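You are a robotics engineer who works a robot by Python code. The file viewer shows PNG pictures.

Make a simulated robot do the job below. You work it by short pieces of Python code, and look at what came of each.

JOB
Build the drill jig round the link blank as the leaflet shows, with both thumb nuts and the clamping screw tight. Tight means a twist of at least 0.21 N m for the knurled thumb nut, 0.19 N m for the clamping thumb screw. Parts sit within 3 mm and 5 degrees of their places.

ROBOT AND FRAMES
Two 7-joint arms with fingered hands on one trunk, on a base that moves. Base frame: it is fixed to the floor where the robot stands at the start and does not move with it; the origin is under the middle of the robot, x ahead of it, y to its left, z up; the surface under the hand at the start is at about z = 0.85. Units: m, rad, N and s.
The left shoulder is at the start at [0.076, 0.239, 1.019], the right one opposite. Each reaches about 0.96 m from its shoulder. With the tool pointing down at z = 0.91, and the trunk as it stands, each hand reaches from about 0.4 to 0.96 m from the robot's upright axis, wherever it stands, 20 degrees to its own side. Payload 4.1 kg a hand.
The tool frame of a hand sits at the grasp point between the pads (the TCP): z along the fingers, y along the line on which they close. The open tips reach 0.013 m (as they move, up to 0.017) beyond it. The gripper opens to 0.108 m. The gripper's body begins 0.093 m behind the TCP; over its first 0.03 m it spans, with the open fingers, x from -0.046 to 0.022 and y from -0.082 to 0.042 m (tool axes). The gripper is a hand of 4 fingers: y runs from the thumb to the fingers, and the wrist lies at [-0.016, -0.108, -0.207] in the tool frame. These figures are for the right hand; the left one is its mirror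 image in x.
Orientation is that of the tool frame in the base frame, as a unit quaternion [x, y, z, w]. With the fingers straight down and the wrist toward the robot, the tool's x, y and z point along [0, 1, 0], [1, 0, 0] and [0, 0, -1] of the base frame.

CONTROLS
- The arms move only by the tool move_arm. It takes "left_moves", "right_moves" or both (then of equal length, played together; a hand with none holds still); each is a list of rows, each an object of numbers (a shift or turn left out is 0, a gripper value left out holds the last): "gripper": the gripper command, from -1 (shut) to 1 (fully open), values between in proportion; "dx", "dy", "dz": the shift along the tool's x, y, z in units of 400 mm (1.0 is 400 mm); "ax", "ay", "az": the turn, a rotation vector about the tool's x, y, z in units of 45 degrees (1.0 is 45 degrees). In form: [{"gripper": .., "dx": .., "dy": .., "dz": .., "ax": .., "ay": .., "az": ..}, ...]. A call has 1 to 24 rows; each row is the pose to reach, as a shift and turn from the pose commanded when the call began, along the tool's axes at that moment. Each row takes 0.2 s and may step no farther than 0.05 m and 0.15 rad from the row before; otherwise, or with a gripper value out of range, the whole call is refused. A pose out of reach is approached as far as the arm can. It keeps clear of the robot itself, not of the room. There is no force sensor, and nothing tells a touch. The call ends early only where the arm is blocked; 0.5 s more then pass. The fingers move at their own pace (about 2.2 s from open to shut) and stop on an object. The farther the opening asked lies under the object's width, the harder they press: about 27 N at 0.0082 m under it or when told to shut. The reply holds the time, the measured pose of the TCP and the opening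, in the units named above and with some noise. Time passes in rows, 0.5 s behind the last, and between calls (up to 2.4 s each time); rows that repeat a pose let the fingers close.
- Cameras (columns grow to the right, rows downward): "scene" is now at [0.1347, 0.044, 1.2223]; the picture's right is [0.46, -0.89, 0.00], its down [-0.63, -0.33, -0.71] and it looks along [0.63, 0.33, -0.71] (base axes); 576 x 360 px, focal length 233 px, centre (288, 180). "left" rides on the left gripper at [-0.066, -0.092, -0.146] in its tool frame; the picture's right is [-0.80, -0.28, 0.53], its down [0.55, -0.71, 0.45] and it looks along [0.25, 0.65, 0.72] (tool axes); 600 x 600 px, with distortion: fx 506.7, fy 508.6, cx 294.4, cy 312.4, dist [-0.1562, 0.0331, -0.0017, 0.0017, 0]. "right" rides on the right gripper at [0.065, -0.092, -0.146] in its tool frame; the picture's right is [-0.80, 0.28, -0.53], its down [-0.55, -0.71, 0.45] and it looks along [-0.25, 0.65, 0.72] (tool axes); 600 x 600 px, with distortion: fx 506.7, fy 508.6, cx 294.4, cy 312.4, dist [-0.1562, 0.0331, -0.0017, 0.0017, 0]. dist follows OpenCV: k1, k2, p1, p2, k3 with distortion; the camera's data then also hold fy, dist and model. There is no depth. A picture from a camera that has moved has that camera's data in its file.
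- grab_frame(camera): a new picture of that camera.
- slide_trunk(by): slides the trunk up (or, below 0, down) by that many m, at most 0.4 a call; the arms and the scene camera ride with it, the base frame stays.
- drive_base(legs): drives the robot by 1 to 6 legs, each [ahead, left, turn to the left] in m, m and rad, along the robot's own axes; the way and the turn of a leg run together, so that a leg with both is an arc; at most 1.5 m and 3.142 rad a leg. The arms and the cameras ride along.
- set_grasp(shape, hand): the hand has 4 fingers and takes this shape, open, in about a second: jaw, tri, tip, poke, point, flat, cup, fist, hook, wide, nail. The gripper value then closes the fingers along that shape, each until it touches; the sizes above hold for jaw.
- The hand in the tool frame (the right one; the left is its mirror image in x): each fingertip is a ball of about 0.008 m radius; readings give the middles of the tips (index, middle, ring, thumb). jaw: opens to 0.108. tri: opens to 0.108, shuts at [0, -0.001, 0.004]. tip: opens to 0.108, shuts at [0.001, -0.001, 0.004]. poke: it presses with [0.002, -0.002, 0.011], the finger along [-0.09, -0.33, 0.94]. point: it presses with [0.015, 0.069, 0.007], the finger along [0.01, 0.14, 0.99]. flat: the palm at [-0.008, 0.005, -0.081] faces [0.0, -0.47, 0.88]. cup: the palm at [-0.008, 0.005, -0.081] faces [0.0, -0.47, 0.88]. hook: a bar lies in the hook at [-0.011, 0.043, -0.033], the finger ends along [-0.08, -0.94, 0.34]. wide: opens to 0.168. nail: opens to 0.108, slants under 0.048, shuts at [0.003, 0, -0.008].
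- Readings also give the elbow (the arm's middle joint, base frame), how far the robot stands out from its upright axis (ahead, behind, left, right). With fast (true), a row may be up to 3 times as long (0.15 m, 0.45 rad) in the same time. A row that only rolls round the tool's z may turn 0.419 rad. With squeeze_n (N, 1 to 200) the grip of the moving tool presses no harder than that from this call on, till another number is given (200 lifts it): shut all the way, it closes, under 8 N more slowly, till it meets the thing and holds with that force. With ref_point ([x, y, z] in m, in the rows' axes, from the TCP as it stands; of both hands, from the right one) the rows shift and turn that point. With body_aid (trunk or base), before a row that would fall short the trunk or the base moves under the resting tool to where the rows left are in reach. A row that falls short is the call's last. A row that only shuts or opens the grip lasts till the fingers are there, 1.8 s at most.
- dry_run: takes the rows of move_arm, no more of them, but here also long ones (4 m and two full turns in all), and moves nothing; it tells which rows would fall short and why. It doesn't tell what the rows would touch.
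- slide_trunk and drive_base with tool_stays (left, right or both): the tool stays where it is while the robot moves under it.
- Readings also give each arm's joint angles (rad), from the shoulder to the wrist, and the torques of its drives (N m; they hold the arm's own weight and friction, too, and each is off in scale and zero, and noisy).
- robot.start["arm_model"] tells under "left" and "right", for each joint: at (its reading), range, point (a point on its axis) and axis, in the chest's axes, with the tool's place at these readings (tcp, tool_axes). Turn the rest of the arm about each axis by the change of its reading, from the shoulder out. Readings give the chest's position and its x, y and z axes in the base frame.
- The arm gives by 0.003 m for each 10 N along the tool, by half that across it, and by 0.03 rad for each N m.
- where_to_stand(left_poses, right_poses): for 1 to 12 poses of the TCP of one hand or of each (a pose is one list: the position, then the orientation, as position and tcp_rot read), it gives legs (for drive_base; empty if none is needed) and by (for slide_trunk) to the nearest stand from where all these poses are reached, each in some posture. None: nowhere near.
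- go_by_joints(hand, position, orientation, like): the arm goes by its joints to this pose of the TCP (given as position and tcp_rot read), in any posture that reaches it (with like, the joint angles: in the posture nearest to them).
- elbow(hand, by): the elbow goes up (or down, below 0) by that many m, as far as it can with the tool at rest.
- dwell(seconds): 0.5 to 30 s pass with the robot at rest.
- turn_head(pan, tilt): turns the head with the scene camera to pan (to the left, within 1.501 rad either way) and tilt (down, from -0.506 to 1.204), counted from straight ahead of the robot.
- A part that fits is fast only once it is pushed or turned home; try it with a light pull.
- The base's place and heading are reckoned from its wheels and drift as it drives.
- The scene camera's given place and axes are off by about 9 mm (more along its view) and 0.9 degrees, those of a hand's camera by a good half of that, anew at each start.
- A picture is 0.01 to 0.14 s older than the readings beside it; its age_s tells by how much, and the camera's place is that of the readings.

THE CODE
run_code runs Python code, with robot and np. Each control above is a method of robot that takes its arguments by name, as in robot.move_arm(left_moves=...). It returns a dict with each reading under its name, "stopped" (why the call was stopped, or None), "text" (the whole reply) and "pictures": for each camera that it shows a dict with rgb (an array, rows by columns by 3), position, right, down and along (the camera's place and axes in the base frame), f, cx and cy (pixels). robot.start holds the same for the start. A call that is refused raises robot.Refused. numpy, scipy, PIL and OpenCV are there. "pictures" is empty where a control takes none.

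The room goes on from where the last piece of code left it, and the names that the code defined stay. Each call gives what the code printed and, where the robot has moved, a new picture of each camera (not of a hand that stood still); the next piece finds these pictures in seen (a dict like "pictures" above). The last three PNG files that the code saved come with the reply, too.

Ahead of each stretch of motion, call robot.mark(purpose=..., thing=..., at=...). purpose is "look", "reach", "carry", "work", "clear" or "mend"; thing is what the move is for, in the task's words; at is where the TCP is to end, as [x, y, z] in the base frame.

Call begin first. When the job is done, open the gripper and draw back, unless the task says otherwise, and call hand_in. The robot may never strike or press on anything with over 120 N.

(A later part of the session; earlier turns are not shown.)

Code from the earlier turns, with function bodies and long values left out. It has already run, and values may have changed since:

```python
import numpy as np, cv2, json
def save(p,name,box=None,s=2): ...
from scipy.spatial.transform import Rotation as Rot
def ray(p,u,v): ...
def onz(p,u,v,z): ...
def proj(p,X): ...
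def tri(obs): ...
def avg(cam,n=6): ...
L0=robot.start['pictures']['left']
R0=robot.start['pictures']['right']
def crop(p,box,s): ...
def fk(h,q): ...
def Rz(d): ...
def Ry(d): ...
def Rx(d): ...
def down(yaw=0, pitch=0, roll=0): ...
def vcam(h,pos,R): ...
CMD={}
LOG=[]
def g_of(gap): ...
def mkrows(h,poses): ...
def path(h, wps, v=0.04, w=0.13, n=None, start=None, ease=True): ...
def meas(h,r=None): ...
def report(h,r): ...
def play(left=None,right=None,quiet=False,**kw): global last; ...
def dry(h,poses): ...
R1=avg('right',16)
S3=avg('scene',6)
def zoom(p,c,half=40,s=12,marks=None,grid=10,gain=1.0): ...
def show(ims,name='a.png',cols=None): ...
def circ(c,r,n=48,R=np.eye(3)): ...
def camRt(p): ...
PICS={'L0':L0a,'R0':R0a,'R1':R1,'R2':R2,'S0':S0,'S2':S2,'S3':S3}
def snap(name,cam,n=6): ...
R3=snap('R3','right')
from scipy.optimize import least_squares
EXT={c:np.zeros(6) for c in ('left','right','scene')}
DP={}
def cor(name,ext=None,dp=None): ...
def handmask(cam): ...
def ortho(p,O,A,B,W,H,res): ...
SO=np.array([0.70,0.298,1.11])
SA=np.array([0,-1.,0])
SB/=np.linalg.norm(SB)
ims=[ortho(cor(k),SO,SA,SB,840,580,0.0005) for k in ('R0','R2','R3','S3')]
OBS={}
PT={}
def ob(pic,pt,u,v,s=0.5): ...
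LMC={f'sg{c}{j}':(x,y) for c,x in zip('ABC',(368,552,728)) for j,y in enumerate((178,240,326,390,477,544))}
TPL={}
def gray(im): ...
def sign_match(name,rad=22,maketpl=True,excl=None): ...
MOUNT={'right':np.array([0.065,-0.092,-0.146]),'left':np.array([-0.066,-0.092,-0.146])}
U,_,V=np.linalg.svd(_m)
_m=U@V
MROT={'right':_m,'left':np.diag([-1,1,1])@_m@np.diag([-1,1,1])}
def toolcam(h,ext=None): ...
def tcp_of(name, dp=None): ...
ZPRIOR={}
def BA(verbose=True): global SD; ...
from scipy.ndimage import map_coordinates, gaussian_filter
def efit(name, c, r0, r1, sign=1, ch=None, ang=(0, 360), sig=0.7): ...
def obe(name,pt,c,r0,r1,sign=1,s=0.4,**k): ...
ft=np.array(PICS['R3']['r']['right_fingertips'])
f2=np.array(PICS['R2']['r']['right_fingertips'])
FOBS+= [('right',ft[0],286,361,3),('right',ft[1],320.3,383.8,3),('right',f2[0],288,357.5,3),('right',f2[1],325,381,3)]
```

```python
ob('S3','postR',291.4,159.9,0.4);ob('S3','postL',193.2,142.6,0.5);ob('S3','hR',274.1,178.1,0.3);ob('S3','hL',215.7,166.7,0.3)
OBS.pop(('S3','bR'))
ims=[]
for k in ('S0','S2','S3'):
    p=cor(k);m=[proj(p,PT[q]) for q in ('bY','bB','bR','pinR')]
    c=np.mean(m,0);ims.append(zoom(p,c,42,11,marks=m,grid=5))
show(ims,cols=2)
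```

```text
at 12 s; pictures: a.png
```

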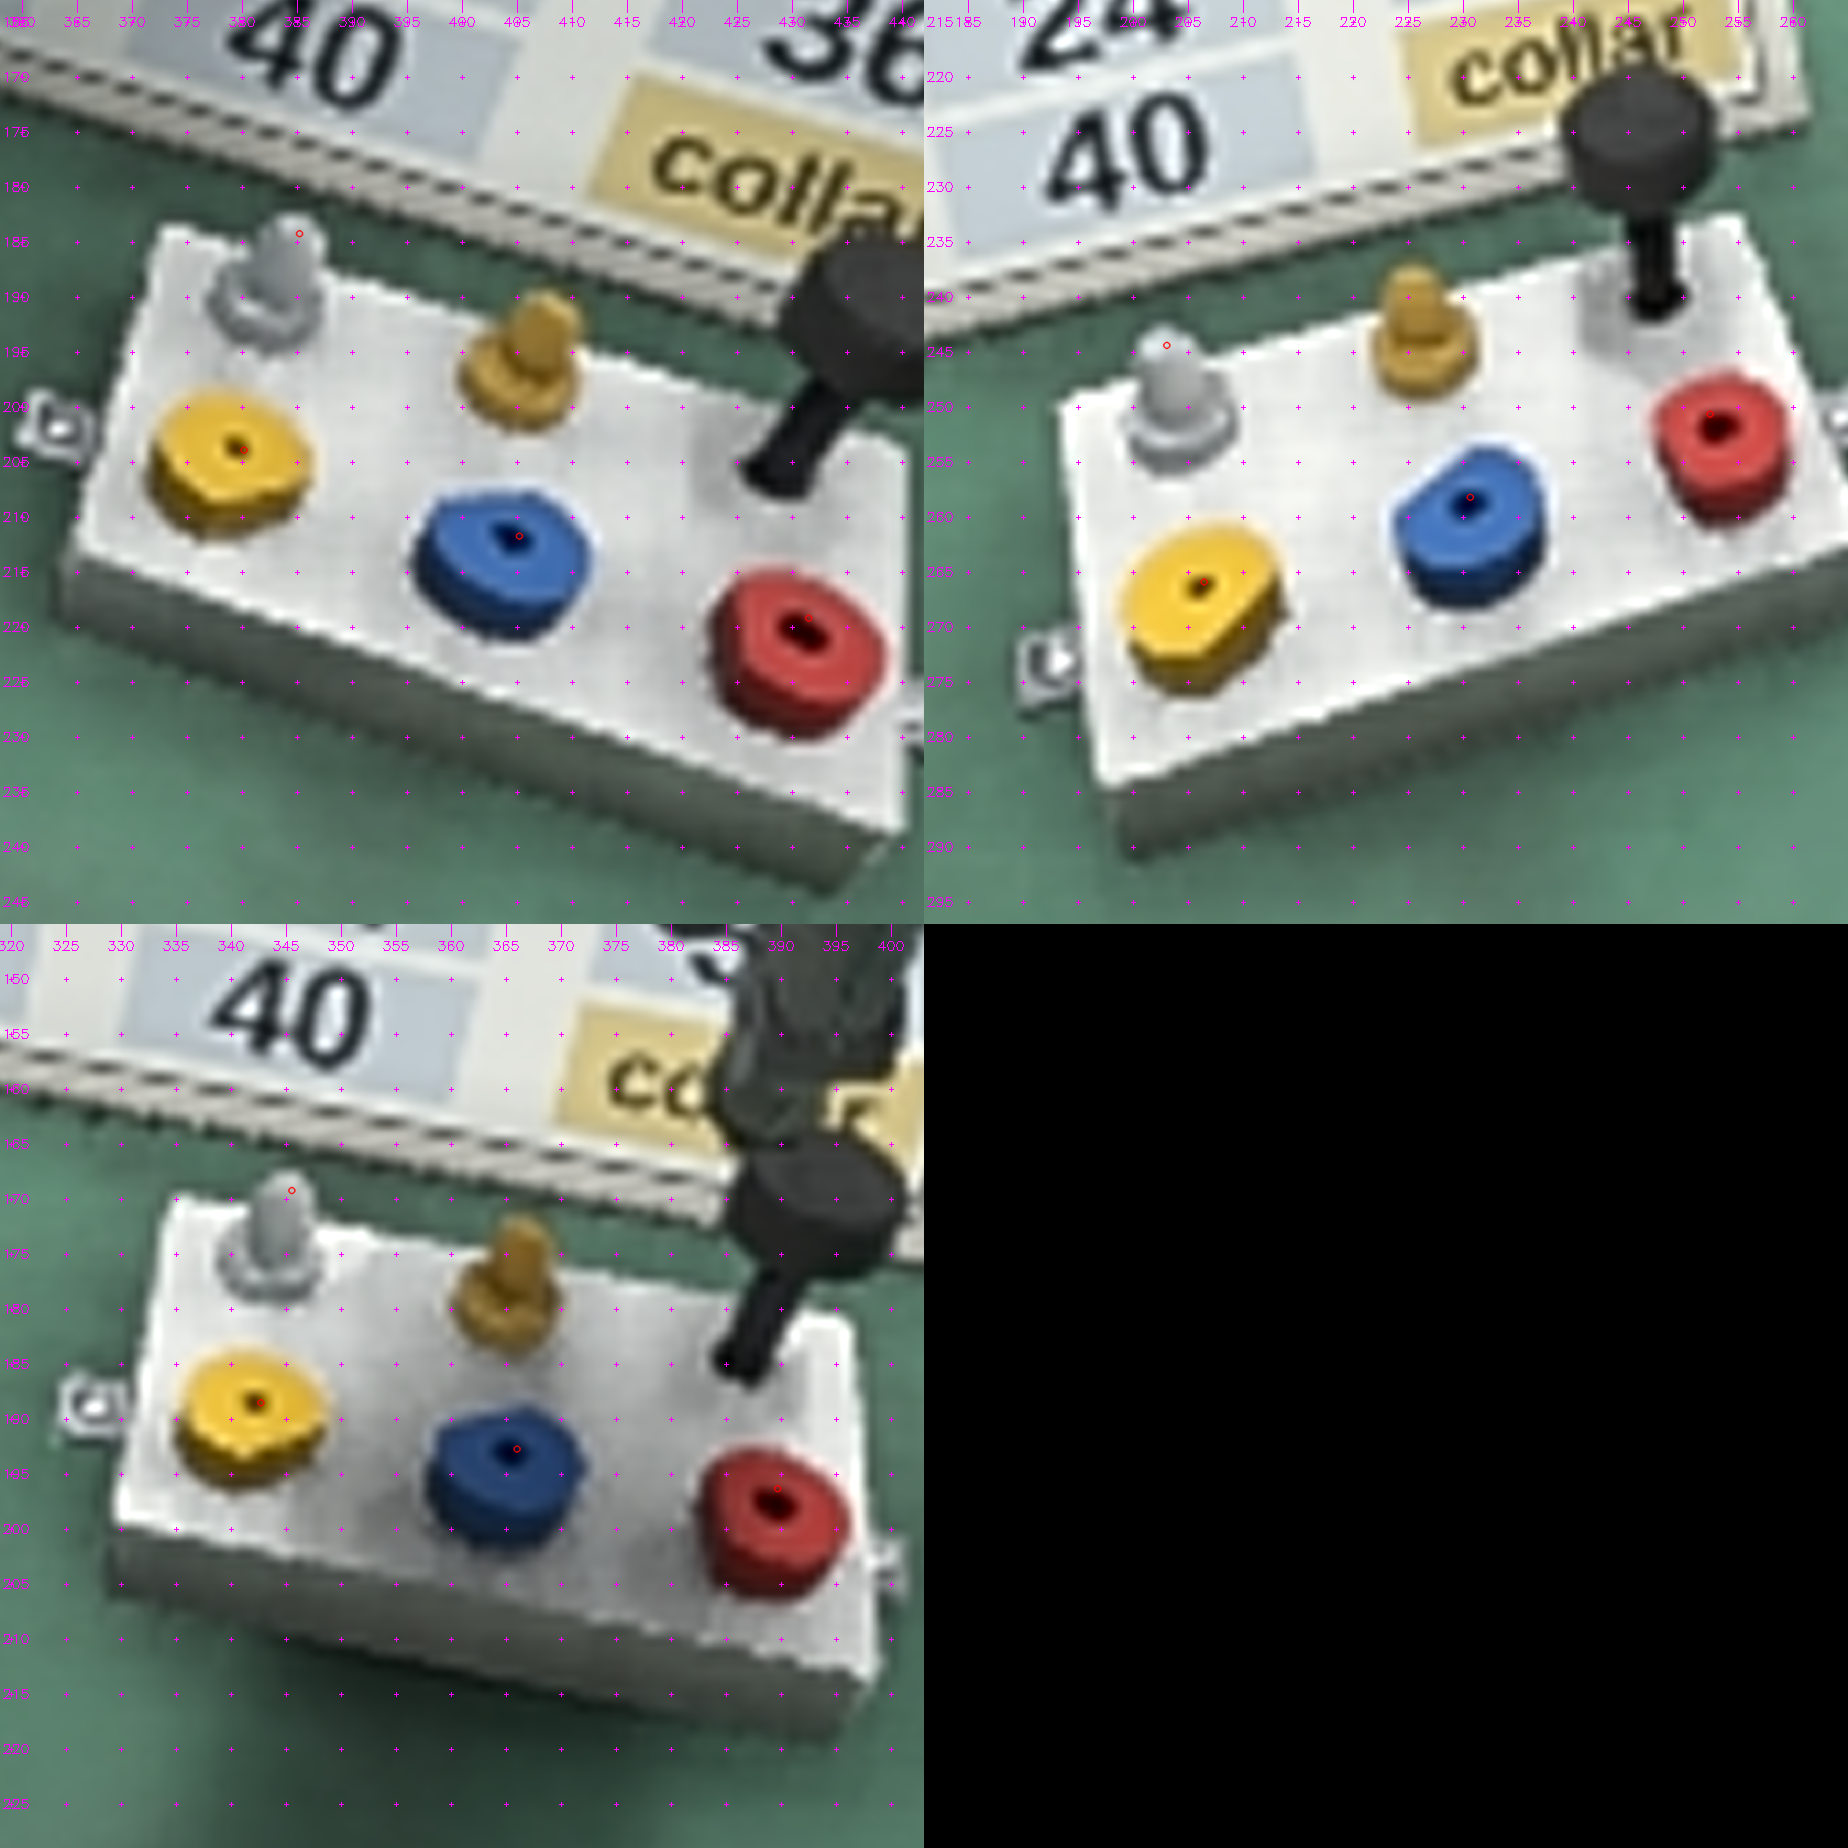

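```python
for k,d in dict(S0=dict(bY=(379.4,203.6),bB=(404.5,211.9),bR=(431.1,220.3),pinR=(384.9,184.2),tab=(363.2,202)),S2=dict(bY=(206.1,266.3),bB=(230.4,258.8),bR=(253.2,251.8),pinR=(202.7,244.1),tab=(193.2,273.2)),S3=dict(bY=(342.1,188.5),bB=(365.4,193.1),bR=(389.3,197.8),pinR=(344.9,169.0),tab=(327.5,188.9))).items():
    for q,(u,v) in d.items():
        if q!='tab': ob(k,q,u,v,0.3 if q!='pinR' else 0.5)
for k,a,b in (('S0',(764/3,498/3),(931/3,552/3)),('S2',(42/3,990/3),(360/3,889/3))):
    obe(k,'hL',a,0.5,6,s=0.35);obe(k,'hR',b,0.5,6,s=0.35)
ob('R3','baseBR',123.2,297.7,0.7);ob('S3','baseBR',304.8,167.3,0.5)
BA()
print(tcp_of('R3'),CMD['right'][0])
x,y,z=PT['pinR']
def pinmarks(p,x,y,z): return [proj(p,circ((x,y,z+dz),r)) for dz,r in ((0,0.0035),(-0.004,0.005),(-0.012,0.005),(-0.012,0.009),(-0.017,0.009))]
show([zoom(cor('R2'),(127,364),30,14,marks=pinmarks(cor('R2'),x,y,z)),zoom(cor('R3'),(238,438),30,14,gain=1.4,marks=pinmarks(cor('R3'),x,y,z))])
```

```text
S0 hL [254.35 165.71] [ 2.6  4.1 77.9]
S0 hR [309.89 183.93] [ 2.9  4.3 87.7]
S2 hL [ 13.36 329.65] [ 4.1 11.8 55. ]
S2 hR [119.4  296.39] [ 4.1  8.6 56.3]
left ext [0. 0. 0. 0. 0. 0.] sd [6. 6. 6. 3. 3. 3.]
right ext [-2.9  3.8  7.9 -0.3 -1.4 -4.1] sd [3.7 3.2 2.4 0.8 1.  1.9]
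scene ext [-1.5  2.8 -4.4  0.1  5.3 -7.7] sd [3.1 2.5 2.2 1.2 1.8 1.6]
R0 5 rms 0.01 dp [ 0.4 -0.2  0.  -0.1 -0.2 -0. ] []
R2 14 rms 0.05 dp [ 0.1  0.4  0.3  0.2  0.1 -0.6] []
R3 11 rms 0.10 dp [-1.1 -0.1  0.2 -0.2  0.2  0.5] []
S0 21 rms 0.09 dp [ 0.3  0.7  0.2  0.2  0.1 -0.1] []
S2 16 rms 0.11 dp [-0.9 -0.9  0.  -0.3  0.1  0.2] []
S3 21 rms 0.08 dp [ 0.6  0.3 -0.3  0.1 -0.1 -0.1] []
fingers [[0.5, -0.0], [-0.0, -1.4], [-0.5, -1.1], [1.2, -0.2]]
bY [0.4588 0.0123 0.878 ] [1.6 0.8 2.5]
bB [ 0.4612 -0.033   0.8774] [1.6 0.9 2.5]
bR [ 0.463  -0.078   0.8775] [1.6 1.  2.6]
pinR [0.5085 0.0144 0.8859] [1.9 0.8 2.8]
postR [0.4563 0.1179 0.9274] [1.7 1.1 2.6]
hR [0.4527 0.1542 0.8697] [4.2 2.1 5. ]
hL [0.4449 0.2884 0.8716] [4.9 4.6 5.9]
baseBR [0.5051 0.101  0.8701] [2.6 1.3 3.9]
(array([0.498 , 0.0135, 0.9333]), array([[-0.4229,  0.9062, -0.0026],
       [ 0.9062,  0.4229, -0.0001],
       [ 0.001 , -0.0024, -1.    ]])) [0.5   0.016 0.935]
at 12 s; pictures: a.png
```

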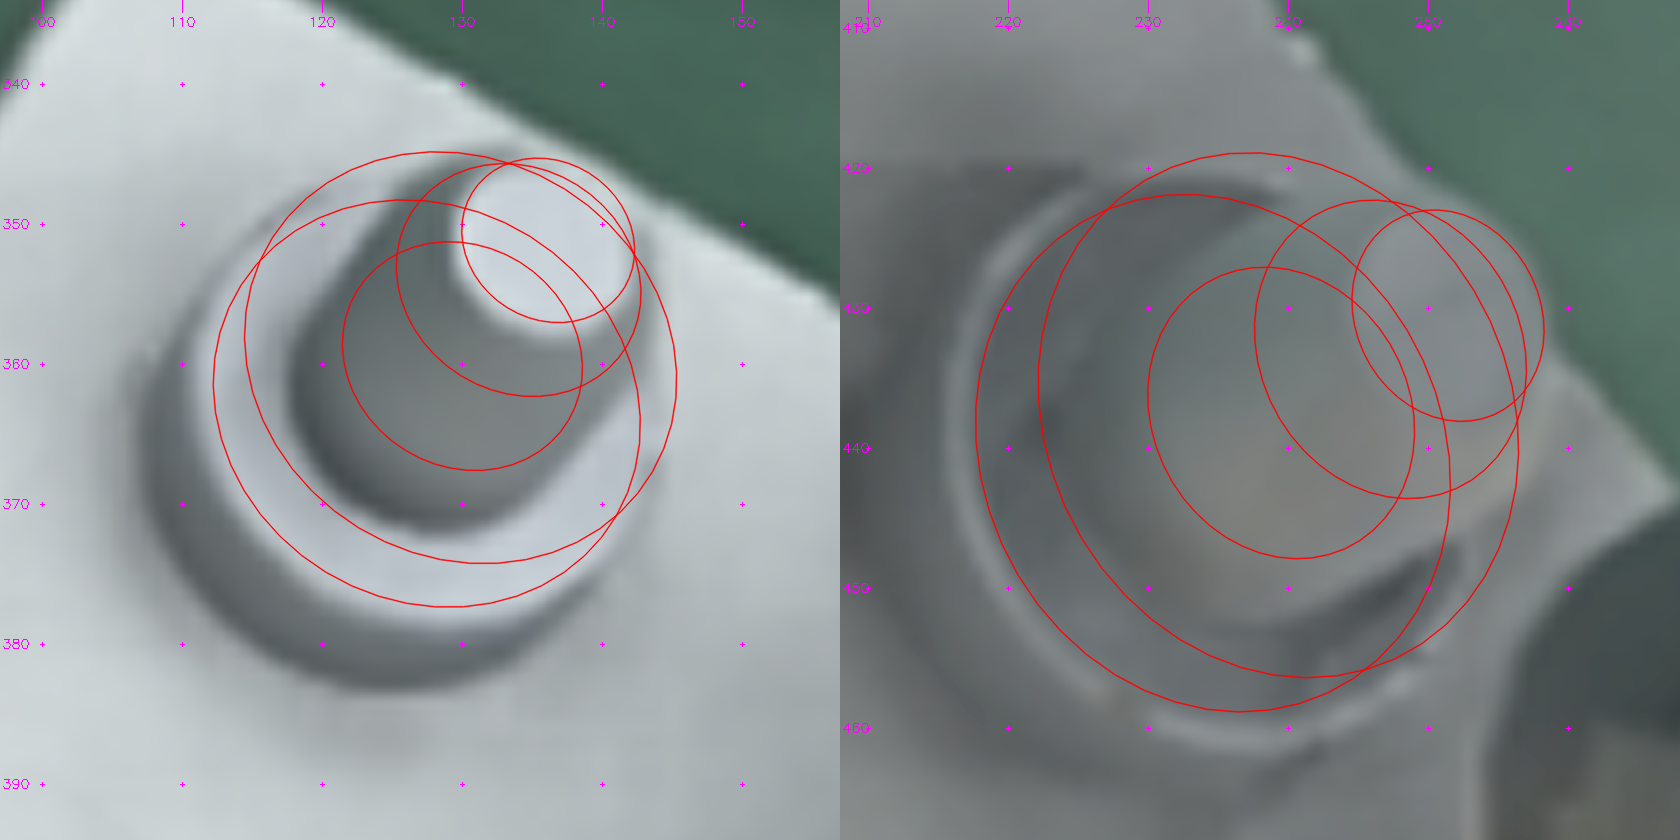

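```python
def ballm(p,X,r=0.0078):
    d=X-p['position'];d/=np.linalg.norm(d);a=np.cross(d,[0.3,0.5,0.8]);a/=np.linalg.norm(a);b=np.cross(d,a)
    return proj(p,circ(X,r,R=np.stack([a,b,d],1)))
tc=toolcam('right');ft=np.array(PICS['R1']['r']['right_fingertips']);m=[ballm(tc,x) for x in ft]
ft3=np.array(PICS['R3']['r']['right_fingertips']);m3=[ballm(tc,x) for x in ft3]
S4=snap('S4','scene');print(sign_match('S4'))
p4=cor('S4');t,R=tcp_of('R3');ms=[ballm(p4,t+R@x) for x in ft3]
t1,R1_=tcp_of('R1');p2=cor('S2');ms2=[ballm(p2,t1+R1_@x) for x in ft]
t0,R0_=tcp_of('R0');p0=cor('S0');ms0=[ballm(p0,t0+R0_@x) for x in ft]
show([zoom(R1,(340,300),60,5,marks=m,gain=1.6),zoom(R1,(260,560),60,5,marks=m,gain=1.6),zoom(R3,(285,440),60,5,marks=m3,gain=1.6),zoom(p4,(352,155),20,15,marks=ms,gain=1.5),zoom(p2,(378,128),30,10,marks=ms2,gain=1.5),zoom(p0,(448,28),25,12,marks=ms0,gain=1.5)],cols=3)
```

```text
9
at 12 s; pictures: a.png
```

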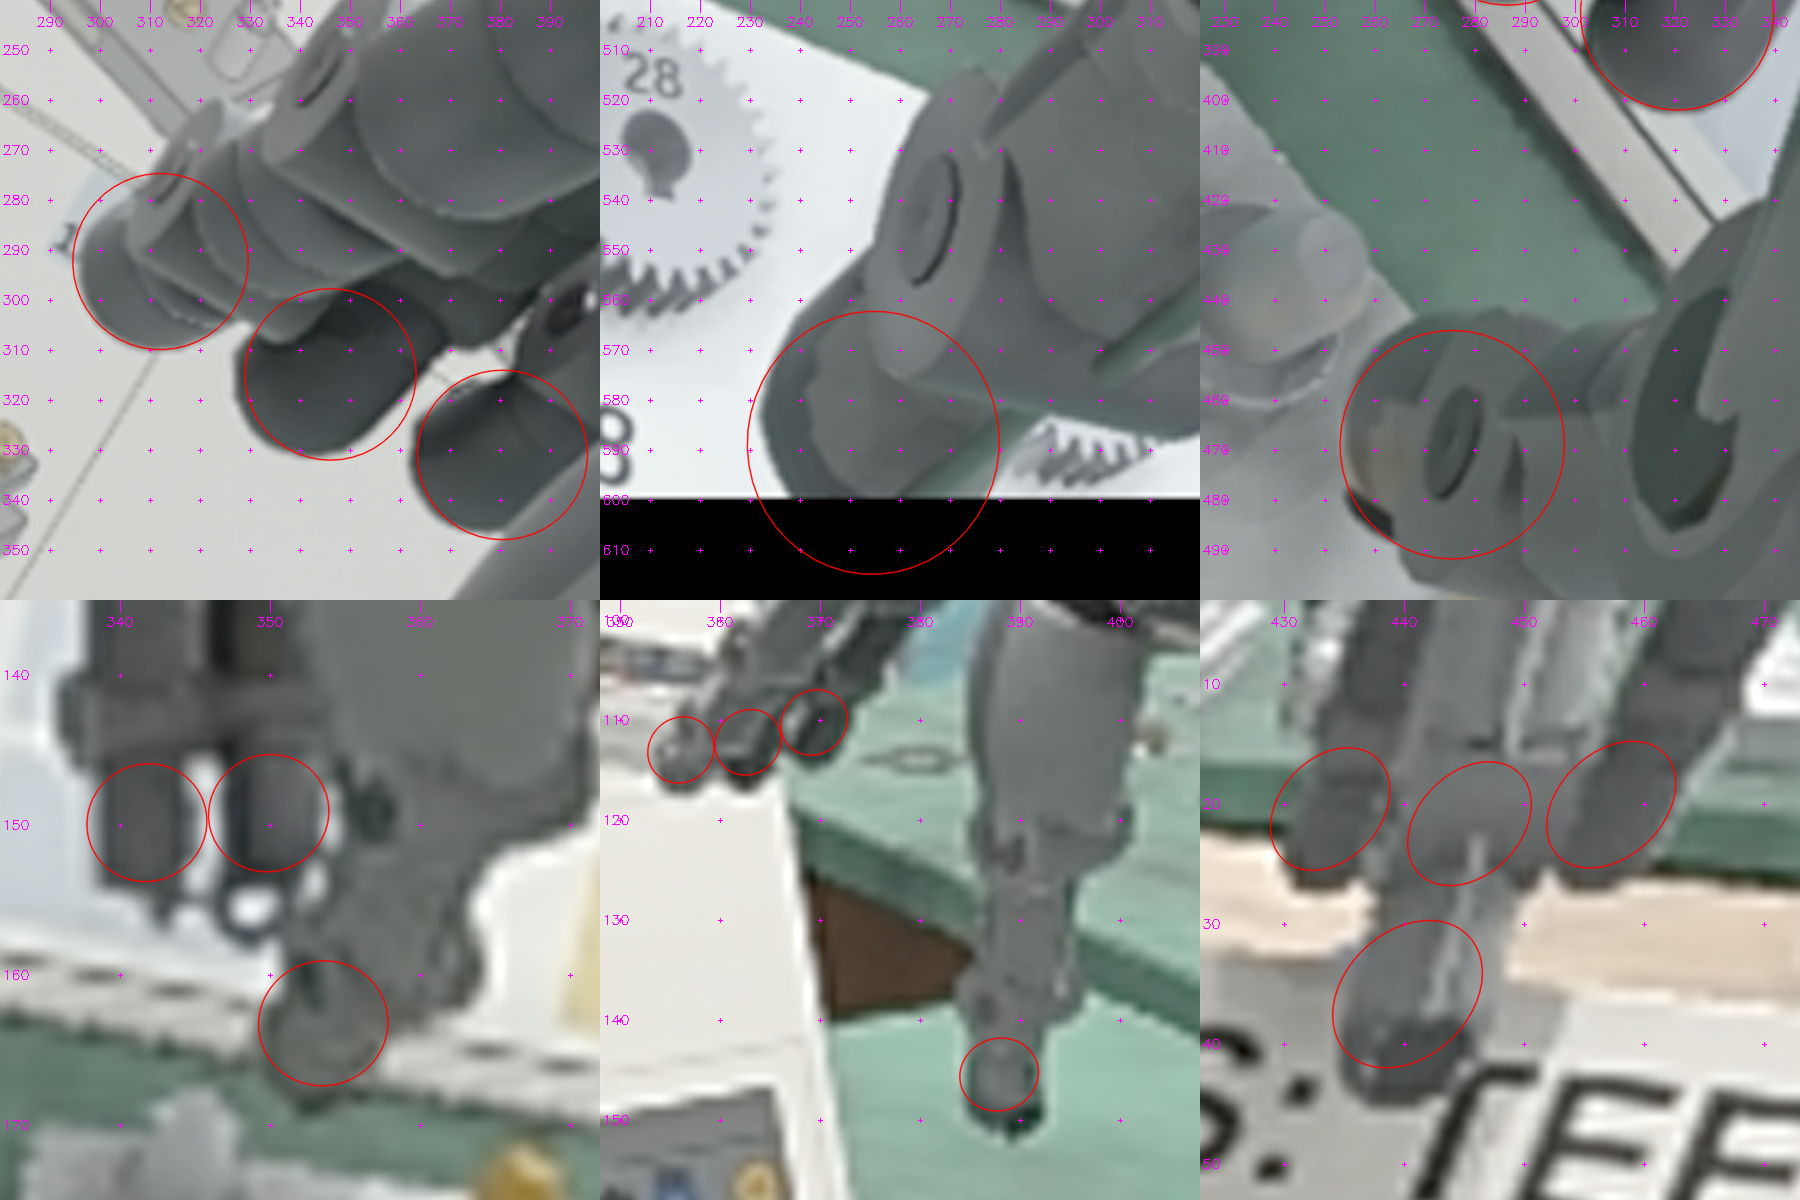

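```python
HOBS=[('S2','R1',ft[0],356.2,114.2,0.5),('S2','R1',ft[1],362.6,113.6,0.5),('S2','R1',ft[2],369.0,111.5,0.5),('S0','R0',ft[0],434,21.9,0.6),('S0','R0',ft[2],457,21.7,0.6)]
FOBS+=[('right',ft[0],312.8,292.3,3),('right',ft[1],344.3,314.3,3),('right',ft[2],379,329.8,3),('right',ft[3],256.5,584,4)]
def BA(verbose=True,npr=8,names=None):
    from collections import Counter
    cnt=Counter(k[1] for k in OBS);pts=[k for k in cnt if cnt[k]>1 or k in ZPRIOR];pics=[a for a in PICS if any(k[0]==a and k[1] in pts for k in OBS) or any(a in h[:2] for h in HOBS)]
    for k in pts:
        if k not in PT:
            o=[(cor(a),*OBS[(a,b)][:2]) for a,b in OBS if b==k];PT[k]=tri(o)[0] if k not in ZPRIOR else onz(*o[0],ZPRIOR[k][0])
    cams=['left','right','scene'];ip={k:18+6*len(pics)+3*i for i,k in enumerate(pts)};ia={a:18+6*i for i,a in enumerate(pics)};ic={c:6*i for i,c in enumerate(cams)}
    x0=np.concatenate([EXT[c] for c in cams]+[DP.get(k,np.zeros(6)) for k in pics]+[PT[k] for k in pts])
    by={a:[b for (a_,b) in OBS if a_==a and b in ip] for a in pics}
    UV={a:np.array([OBS[(a,b)] for b in by[a]]) for a in pics};IX={a:np.array([[ip[b]+j for j in range(3)] for b in by[a]]) for a in pics}
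    sE={'left':[0.006]*3+[0.003]*3,'right':[0.006]*3+[0.003]*3,'scene':[0.01]*3+[0.006]*3}
    blocks=[];r6=lambda i:list(range(i,i+6))
    for c in cams: blocks.append((r6(ic[c]),lambda x,c=c:x[ic[c]:ic[c]+6]/sE[c],None))
    def fo(x,a):
        c=PICS[a]['cam'];e=proj(cor(a,x[ic[c]:ic[c]+6],x[ia[a]:ia[a]+6]),x[IX[a]]).reshape(-1,2)-UV[a][:,:2];return e
    def rob(e): return e/(1+(e/3)**2)**0.25
    for a in pics:
        blocks.append((r6(ia[a]),lambda x,a=a:x[ia[a]:ia[a]+6]/([0.0015]*3+[0.0005]*3)/PICS[a].get('loose',1),None))
        if by[a]: blocks.append((r6(ic[PICS[a]['cam']])+r6(ia[a]),lambda x,a=a:rob((fo(x,a)/UV[a][:,2:]).ravel()),IX[a]))
    ff=lambda x,o:proj(toolcam(o[0],x[ic[o[0]]:ic[o[0]]+6]),o[1])-o[2:4]
    for o in FOBS: blocks.append((r6(ic[o[0]]),lambda x,o=o:ff(x,o)/o[4],None))
    def fh(x,o):
        c=PICS[o[0]]['cam'];t,R=tcp_of(o[1],x[ia[o[1]]:ia[o[1]]+6]);return proj(cor(o[0],x[ic[c]:ic[c]+6],x[ia[o[0]]:ia[o[0]]+6]),t+R@o[2])-o[3:5]
    for o in HOBS: blocks.append((r6(ic[PICS[o[0]]['cam']])+r6(ia[o[0]])+r6(ia[o[1]]),lambda x,o=o:fh(x,o)/o[5],None))
    for k,(z,s) in ZPRIOR.items():
        if k in ip: blocks.append(([ip[k]+2],lambda x,k=k,z=z,s=s:np.array([(x[ip[k]+2]-z)/s]),None))
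    for a,b,dz,s in DZ:
        if a in ip and b in ip: blocks.append(([ip[a]+2,ip[b]+2],lambda x,a=a,b=b,dz=dz,s=s:np.array([(x[ip[a]+2]-x[ip[b]+2]-dz)/s]),None))
    x=x0.copy();h=1e-6
    for it in range(6):
        H=np.eye(len(x))*1e-3;g=np.zeros(len(x))
        for idx,fn,ix in blocks:
            r=np.asarray(fn(x));cols=list(idx)+([] if ix is None else list(ix.ravel()));J=np.zeros((len(r),len(cols)))
            for j,i in enumerate(idx):
                x[i]+=h;J[:,j]=(fn(x)-r)/h;x[i]-=h
            if ix is not None:
                for d in range(3):
                    x[ix[:,d]]+=h;D=(fn(x)-r)/h;x[ix[:,d]]-=h
                    for n in range(len(ix)): J[2*n:2*n+2,len(idx)+3*n+d]=D[2*n:2*n+2]
            H[np.ix_(cols,cols)]+=J.T@J;g[cols]+=J.T@r
        dx=-np.linalg.solve(H,g);x+=dx
        if np.abs(dx).max()<2e-5: break
    for c in cams: EXT[c]=x[ic[c]:ic[c]+6].copy()
    for a in pics: DP[a]=x[ia[a]:ia[a]+6].copy()
    for k in pts: PT[k]=x[ip[k]:ip[k]+3].copy()
    sd=np.sqrt(np.diag(np.linalg.inv(H)))
    if verbose:
        for c in cams: print(c,'ext',np.round(EXT[c]*1e3,1),'sd',np.round(sd[ic[c]:ic[c]+6]*1e3,1))
        for a in pics:
            if not by[a]: continue
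            e=fo(x,a);bad=[(b,np.round(q,1).tolist()) for b,q,s in zip(by[a],e,UV[a][:,2]) if np.abs(q).max()>2.5*s]
            if a in pics[-npr:] or bad: print(a,len(by[a]),'rms %.2f'%np.sqrt((e**2).mean()),'dp',np.round(DP[a]*1e3,1),bad)
        if names is None: print('fingers',[np.round(ff(x,o),1).tolist() for o in FOBS],[np.round(fh(x,o),1).tolist() for o in HOBS])
        for k in (pts if names is None else names):
            if k in ip and not k.startswith('sg'): print(k,PT[k],np.round(sd[ip[k]:ip[k]+3]*1e3,1))
DZ=[('bY','bB',0,0.0003),('bY','bR',0,0.0003),('hL','hR',0,0.0003),('hR','baseBR',0,0.0005)]
ob('R3','signBL',21.5,45.5,1.0);ob('S3','signBL',237.0,144.0,0.7)
BA()
show([zoom(cor('R3'),(25,45),20,16,gain=1.4,marks=[proj(cor('R3'),PT['signBL'])]),zoom(cor('S3'),(237,144),20,16,marks=[proj(cor('S3'),PT['signBL'])])])
```

```text
left ext [0. 0. 0. 0. 0. 0.] sd [6. 6. 6. 3. 3. 3.]
right ext [-2.5  4.9  6.7 -0.5 -1.6 -6.7] sd [3.5 2.8 2.  0.7 0.9 1.1]
scene ext [-0.9  3.3 -6.  -0.6  4.7 -9.6] sd [2.7 2.3 1.7 1.1 1.6 1. ]
R0 5 rms 0.02 dp [ 0.2 -0.3 -0.  -0.1 -0.1 -0. ] []
R2 14 rms 0.06 dp [ 0.2  0.9  0.2  0.4  0.1 -0.7] []
S0 21 rms 0.09 dp [-0.2  0.4  0.1  0.1  0.1 -0.1] []
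S2 16 rms 0.10 dp [-0.2 -0.8 -0.  -0.3 -0.   0. ] []
S3 22 rms 0.08 dp [ 0.2  0.3 -0.4  0.1 -0.  -0. ] []
R3 12 rms 0.09 dp [-0.6 -0.1  0.1 -0.2 -0.   0.5] []
S4 9 rms 0.03 dp [ 0.2  0.2  0.2  0.  -0.  -0. ] []
fingers [[0.4, -0.0], [-0.6, -1.6], [-0.6, -1.0], [0.6, -0.4], [-1.2, 0.8], [0.9, 1.1], [0.2, 1.6], [-1.6, 0.6]] [[-0.2, -0.1], [0.0, -0.2], [0.2, -0.1], [-0.3, -0.1], [0.0, -0.2]]
bY [0.4574 0.0125 0.8805] [1.1 0.6 1.5]
bB [ 0.4596 -0.0326  0.8804] [1.2 0.6 1.5]
bR [ 0.4615 -0.0774  0.8805] [1.2 0.7 1.5]
pinR [0.5068 0.0147 0.8886] [1.5 0.6 2.1]
postR [0.4546 0.1179 0.9298] [1.3 1.1 2. ]
hR [0.4508 0.154  0.8724] [2.5 1.4 2.9]
hL [0.4445 0.2892 0.8724] [2.5 2.4 2.9]
baseBR [0.5035 0.1011 0.8724] [2.  1.1 2.9]
signBL [0.5602 0.2973 0.8488] [3.3 4.1 4. ]
at 12 s; pictures: a.png
```

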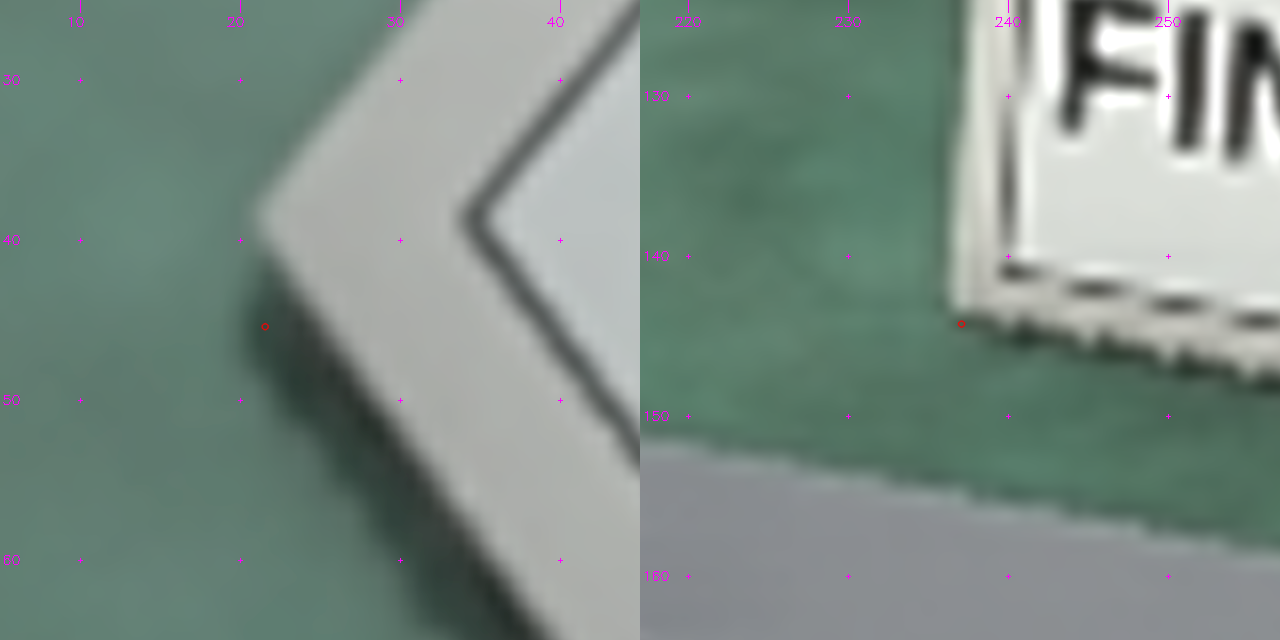

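```python
ob('R3','signBL',21,38.5,0.7);ob('S3','signBL',236.5,143.5,0.6);ZPRIOR['signBL']=(0.853,0.004)
BA(names=['pinR','signBL','hL','hR','bY'],npr=0)
def offs(name):
    t,R=tcp_of(name);return PICS[name]['cmd'][0]-t
print(offs('R3'))
tgt=PT['pinR']+[0,0,-0.003]-down(25)@np.array([0,0.001,0])+offs('R3');print(tgt)
pp=path('right',[(tgt+[0,0,0.025],),(tgt,None,g_of(0.024))],v=0.014)
r=play(right=pp);print(r['right_fingertips'])
R4=snap('R4','right');print(sign_match('R4'))
show([zoom(cor('R4'),(295,415),80,7,gain=1.5,grid=20,marks=[proj(cor('R4'),PT['pinR'])])])
```

```text
left ext [0. 0. 0. 0. 0. 0.] sd [6. 6. 6. 3. 3. 3.]
right ext [-2.9  5.1  6.5 -0.5 -1.7 -6.7] sd [3.5 2.8 2.  0.7 0.9 1.1]
scene ext [-0.9  3.2 -6.  -0.6  4.7 -9.6] sd [2.7 2.3 1.7 1.1 1.5 1. ]
R0 5 rms 0.02 dp [ 0.2 -0.3  0.  -0.1 -0.1 -0. ] []
R2 14 rms 0.06 dp [ 0.2  0.9  0.3  0.5  0.1 -0.7] []
S0 21 rms 0.09 dp [-0.2  0.4  0.   0.1  0.1 -0.1] []
S2 16 rms 0.10 dp [-0.1 -0.7 -0.  -0.3 -0.   0.1] []
S3 22 rms 0.12 dp [ 0.2  0.2 -0.3  0.1 -0.  -0. ] []
R3 12 rms 0.10 dp [-0.7 -0.   0.  -0.2 -0.   0.6] []
S4 9 rms 0.03 dp [ 0.2  0.2  0.2  0.  -0.  -0. ] []
pinR [0.5068 0.0147 0.8886] [1.5 0.6 2. ]
signBL [0.5595 0.2984 0.8532] [2.4 2.9 2.6]
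hL [0.4445 0.2892 0.8724] [2.5 2.3 2.9]
hR [0.4508 0.154  0.8724] [2.5 1.4 2.9]
bY [0.4574 0.0125 0.8804] [1.1 0.6 1.5]
[0.0018 0.0023 0.0016]
[0.5077 0.0166 0.8872]
right t 13.7 pos [0.5069 0.0163 0.8883] err mm [-0.8 -0.3  1.1] rot err deg [-0.   0.2  0.2] gap 0.0248 
   q [1.573, 0.792, -1.138, 2.044, -1.96, 1.391, -1.96] tau [22.75, 7.51, 14.69, -2.16, -0.11, -0.72, 0.29] stopped None
[[0.0096, 0.02, 0.0037], [-0.0092, 0.0196, 0.0035], [-0.0276, -0.0075, -0.0598], [-0.0009, -0.0217, 0.0027]]
4
at 14 s; pictures: scene, right, a.png
```

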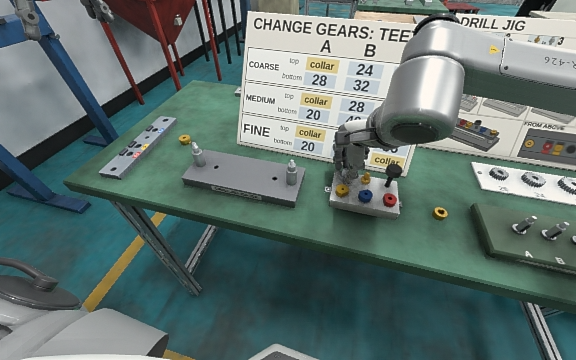

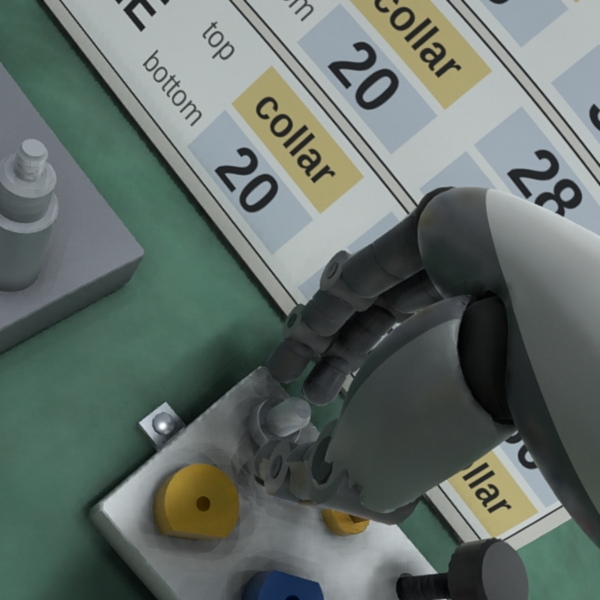

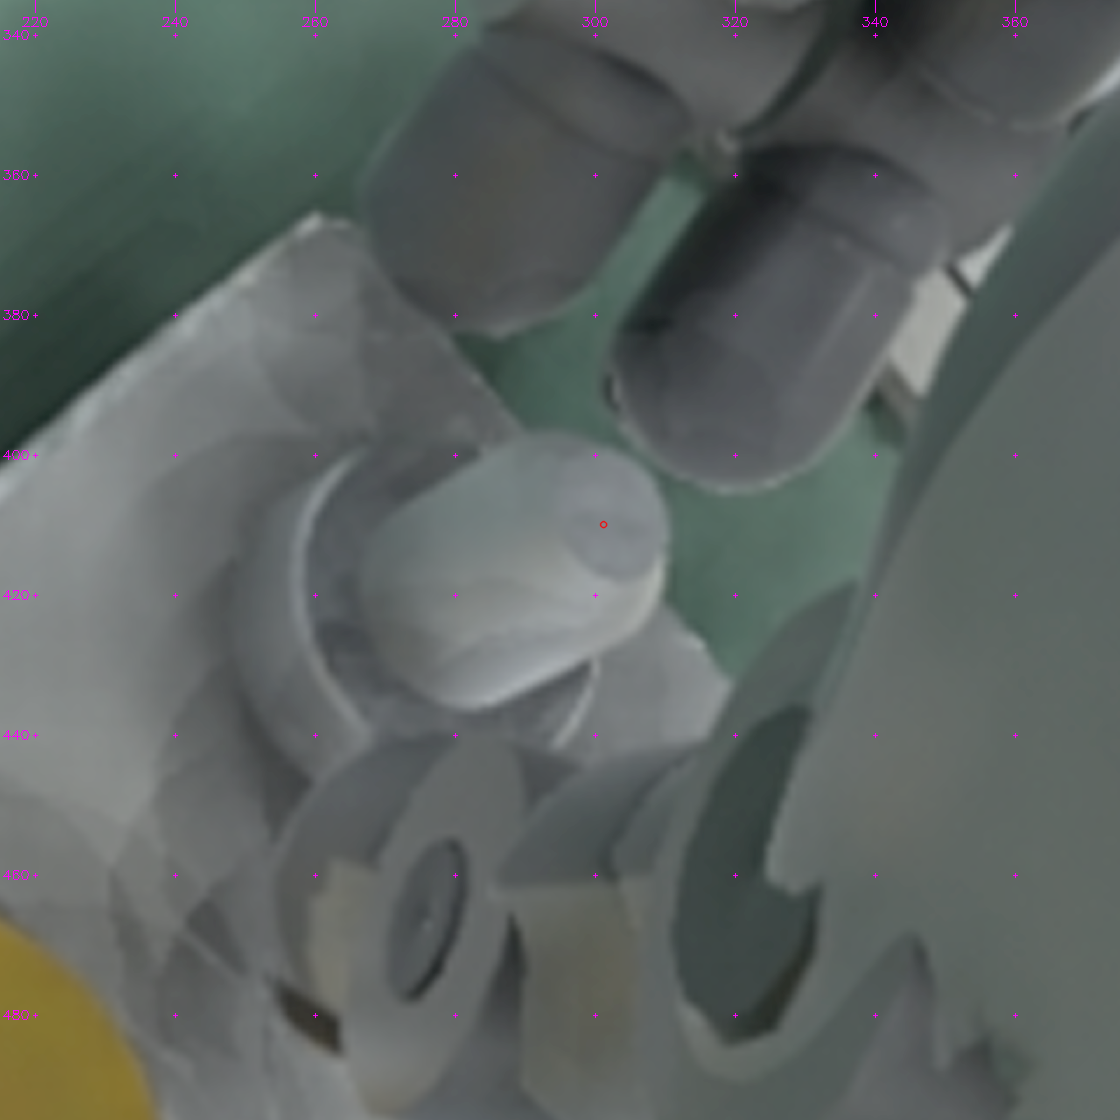

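```python
ob('R4','pinR',302.2,408.8,0.8);obe('R4','bY',(203,503.5),3,11);obe('R4','postR',(33,147),4,13,-1);ob('R4','baseBR',143.5,254.5,1.0)
BA(names=['pinR','postR','hL','hR','bY'],npr=2)
t,R=tcp_of('R4');print(t,offs('R4'),'pin top in tool',R.T@(PT['pinR']-t))
x,y,z=PT['pinR']
def pinmarks(p,x,y,z): return [proj(p,circ((x,y,z+dz),r)) for dz,r in ((0,0.0035),(-0.004,0.006),(-0.014,0.006),(-0.014,0.009),(-0.020,0.009))]
show([zoom(cor('R4'),(285,420),45,9,gain=1.5,marks=pinmarks(cor('R4'),x,y,z)),zoom(cor('R4'),(143,254),45,9,marks=[proj(cor('R4'),PT['baseBR'])])])
```

```text
R4 bY [202.76 503.37] [ 13.8  15.2 172.3]
R4 postR [ 33.15 147.16] [ 16.6  23.6 106.6]
left ext [0. 0. 0. 0. 0. 0.] sd [6. 6. 6. 3. 3. 3.]
right ext [-1.1  7.   7.4 -1.  -1.3 -6.5] sd [3.3 2.5 1.9 0.7 0.8 1.1]
scene ext [ 0.1  3.6 -5.9 -0.9  5.2 -9.6] sd [2.6 2.2 1.7 1.1 1.5 1. ]
R3 13 rms 0.59 dp [-1.  -0.1 -0.3 -0.1 -0.1  1.2] [('sgbot2', [0.0, 2.8])]
S4 9 rms 0.04 dp [ 0.1  0.1  0.2  0.  -0.  -0. ] []
R4 8 rms 0.91 dp [ 0.5  0.3  0.2 -0.1  0.2 -0.9] [('sgbot2', [-0.0, 3.1])]
pinR [0.5075 0.0148 0.888 ] [1.4 0.5 1.8]
postR [0.4553 0.118  0.9292] [1.1 0.9 1.5]
hL [0.4473 0.2918 0.8691] [2.4 2.2 2.7]
hR [0.4537 0.1554 0.8691] [2.4 1.3 2.7]
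bY [0.4582 0.0127 0.8794] [1.1 0.5 1.4]
[0.5059 0.015  0.8851] [0.0018 0.0016 0.0021] pin top in tool [-0.0009  0.0014 -0.0029]
at 14 s; pictures: a.png
```

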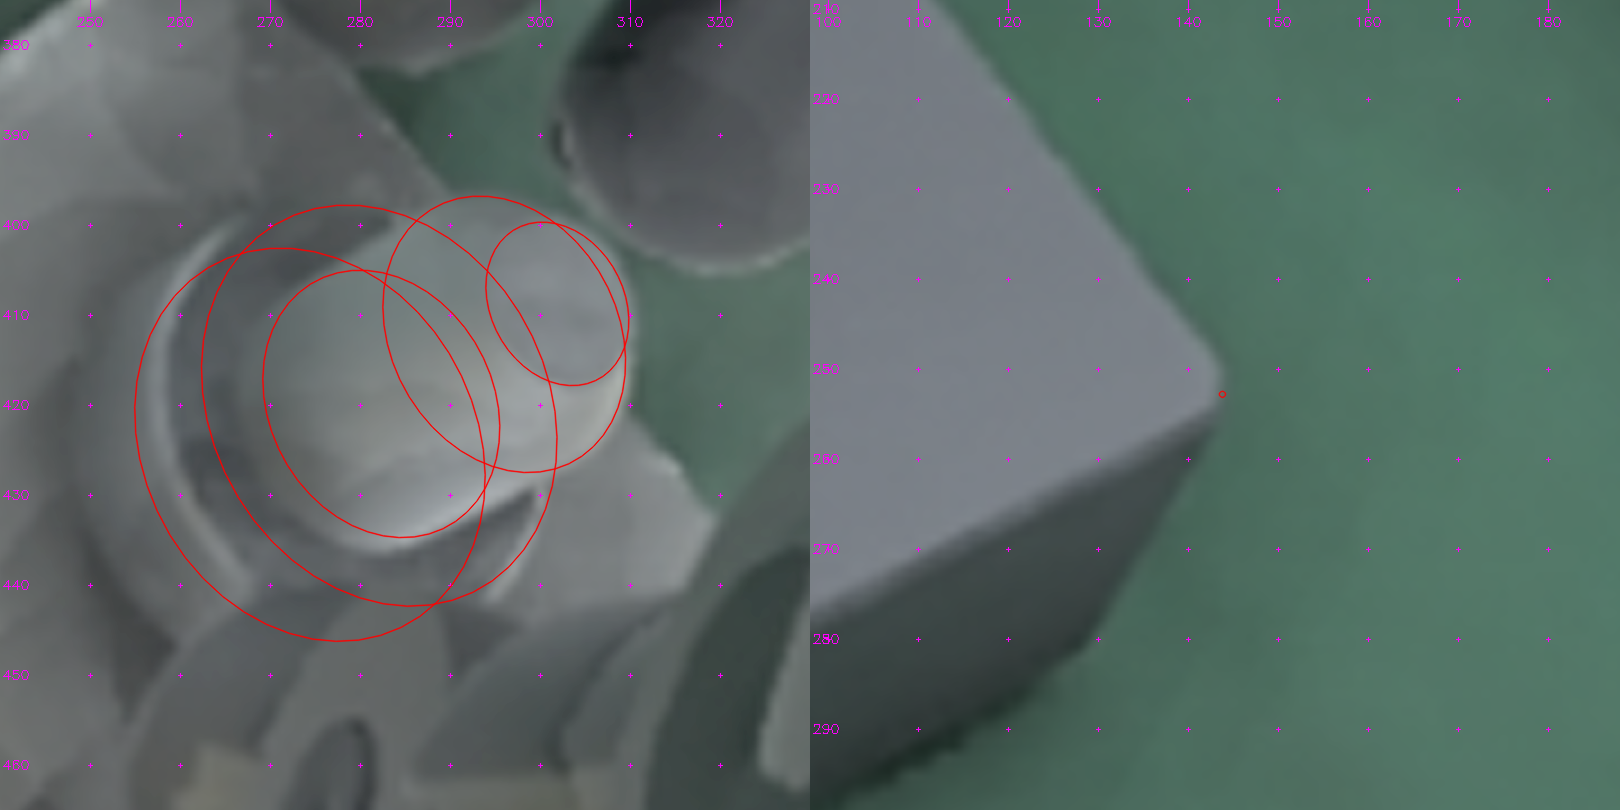

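```python
OBS.pop(('R4','sgbot2'));BA(names=['pinR'],npr=0,verbose=False)
p=CMD['right'][0]+[0.0004,-0.0006,-0.001];R=CMD['right'][1]
r=play(right=[(p,R,CMD['right'][2]),(p,R,-1.0)],squeeze_n=18);print(r['right_fingertips'])
R5=snap('R5','right')
show([zoom(cor('R5'),(295,415),60,8,gain=1.5,grid=20,marks=pinmarks(cor('R5'),*PT['pinR']))])
```

```text
right t 15.2 pos [0.5066 0.0154 0.8858] err mm [-1.5 -0.6 -0.4] rot err deg [-0.   0.2  0.2] gap 0.0105 
   q [1.571, 0.794, -1.138, 2.044, -1.96, 1.389, -1.962] tau [21.07, 5.95, 13.13, -2.35, 0.07, -1.24, 0.33] stopped None
[[0.0089, 0.011, 0.0036], [-0.0101, 0.0058, 0.0029], [-0.0268, -0.0073, -0.0622], [0.0003, -0.0139, 0.0021]]
at 15 s; pictures: scene, right, a.png
```

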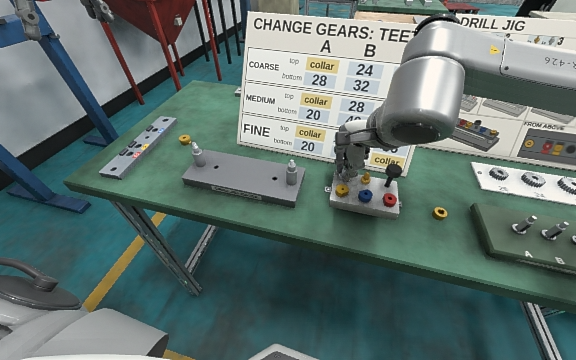

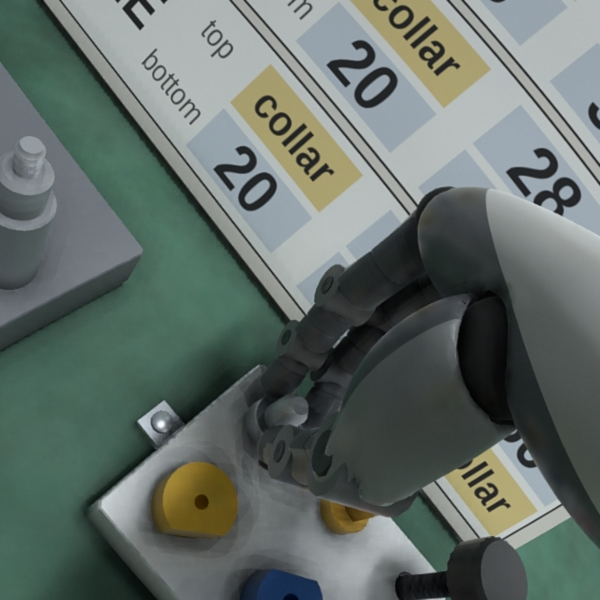

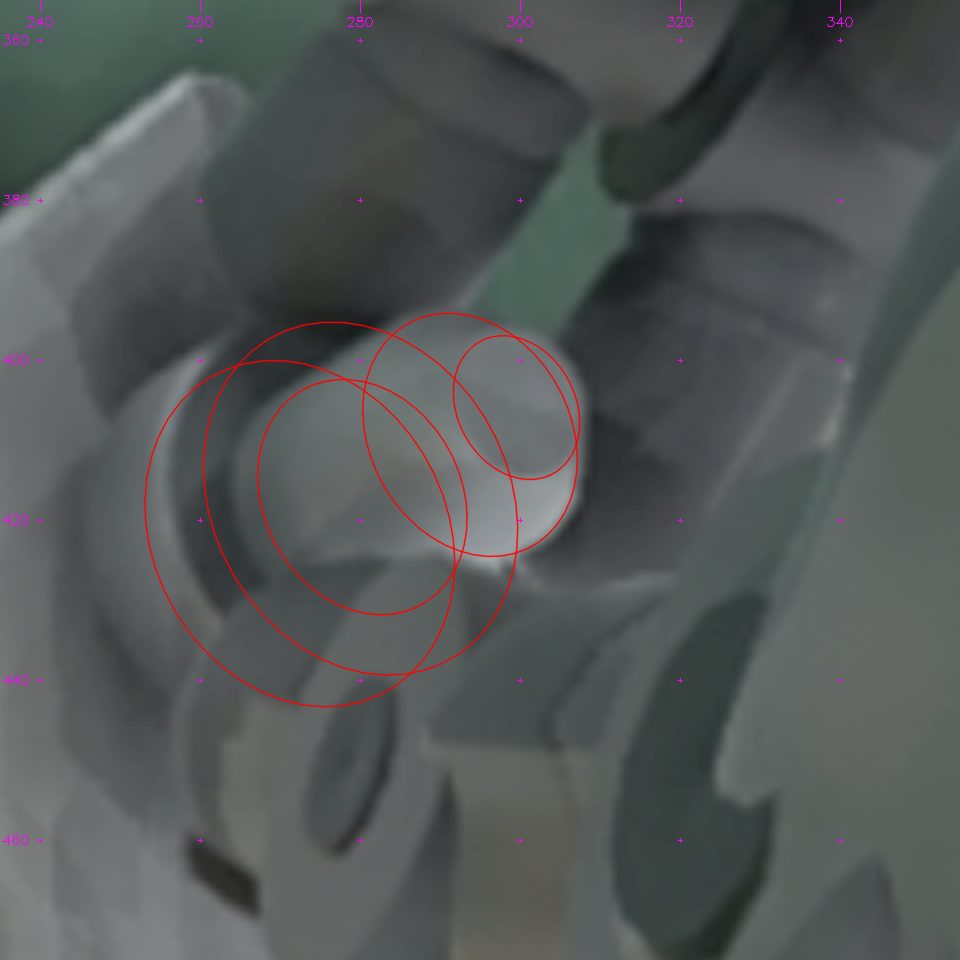

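```python
robot.mark(purpose="carry",thing="round locating pin",at=[0.447,0.292,0.892])
p=CMD['right'][0];R=CMD['right'][1]
pp=[(p+[0,0,d],R,-1.0) for d in (0.003,0.009,0.017,0.028)]
pp+=path('right',[(p+[-0.002,0.01,0.075],),((0.475,0.12,0.995),down(15)),((0.45,0.225,0.975),down(5))],start=pp[-1],v=0.035)
dry('right',pp)
r=play(right=pp);print(r['right_fingertips'],r['right_elbow'])
R6=snap('R6','right');print(sign_match('R6'));save(R6,'a.png',None,2.5)
```

```text
every row is in reach
right fingertips at the last pose, as now bent (base frame): [[0.46, 0.233, 0.971], [0.456, 0.214, 0.972], [0.444, 0.196, 1.037], [0.435, 0.222, 0.973]]
right t 18.3 pos [0.4509 0.2245 0.9744] err mm [ 0.9 -0.5 -0.6] rot err deg [-0.3 -0.  -0.4] gap 0.0013 
   q [1.998, 0.222, -1.162, 1.538, -1.84, 1.691, -1.511] tau [20.02, 14.28, 14.58, -3.37, -0.21, -0.55, 0.28] stopped None
[[0.0103, 0.0085, 0.005], [-0.0098, -0.0031, -0.0003], [-0.0272, -0.0049, -0.0709], [0.0009, -0.0101, 0.0023]] [0.4285, -0.1235, 1.1923]
2
at 18 s; pictures: scene, right, a.png
```

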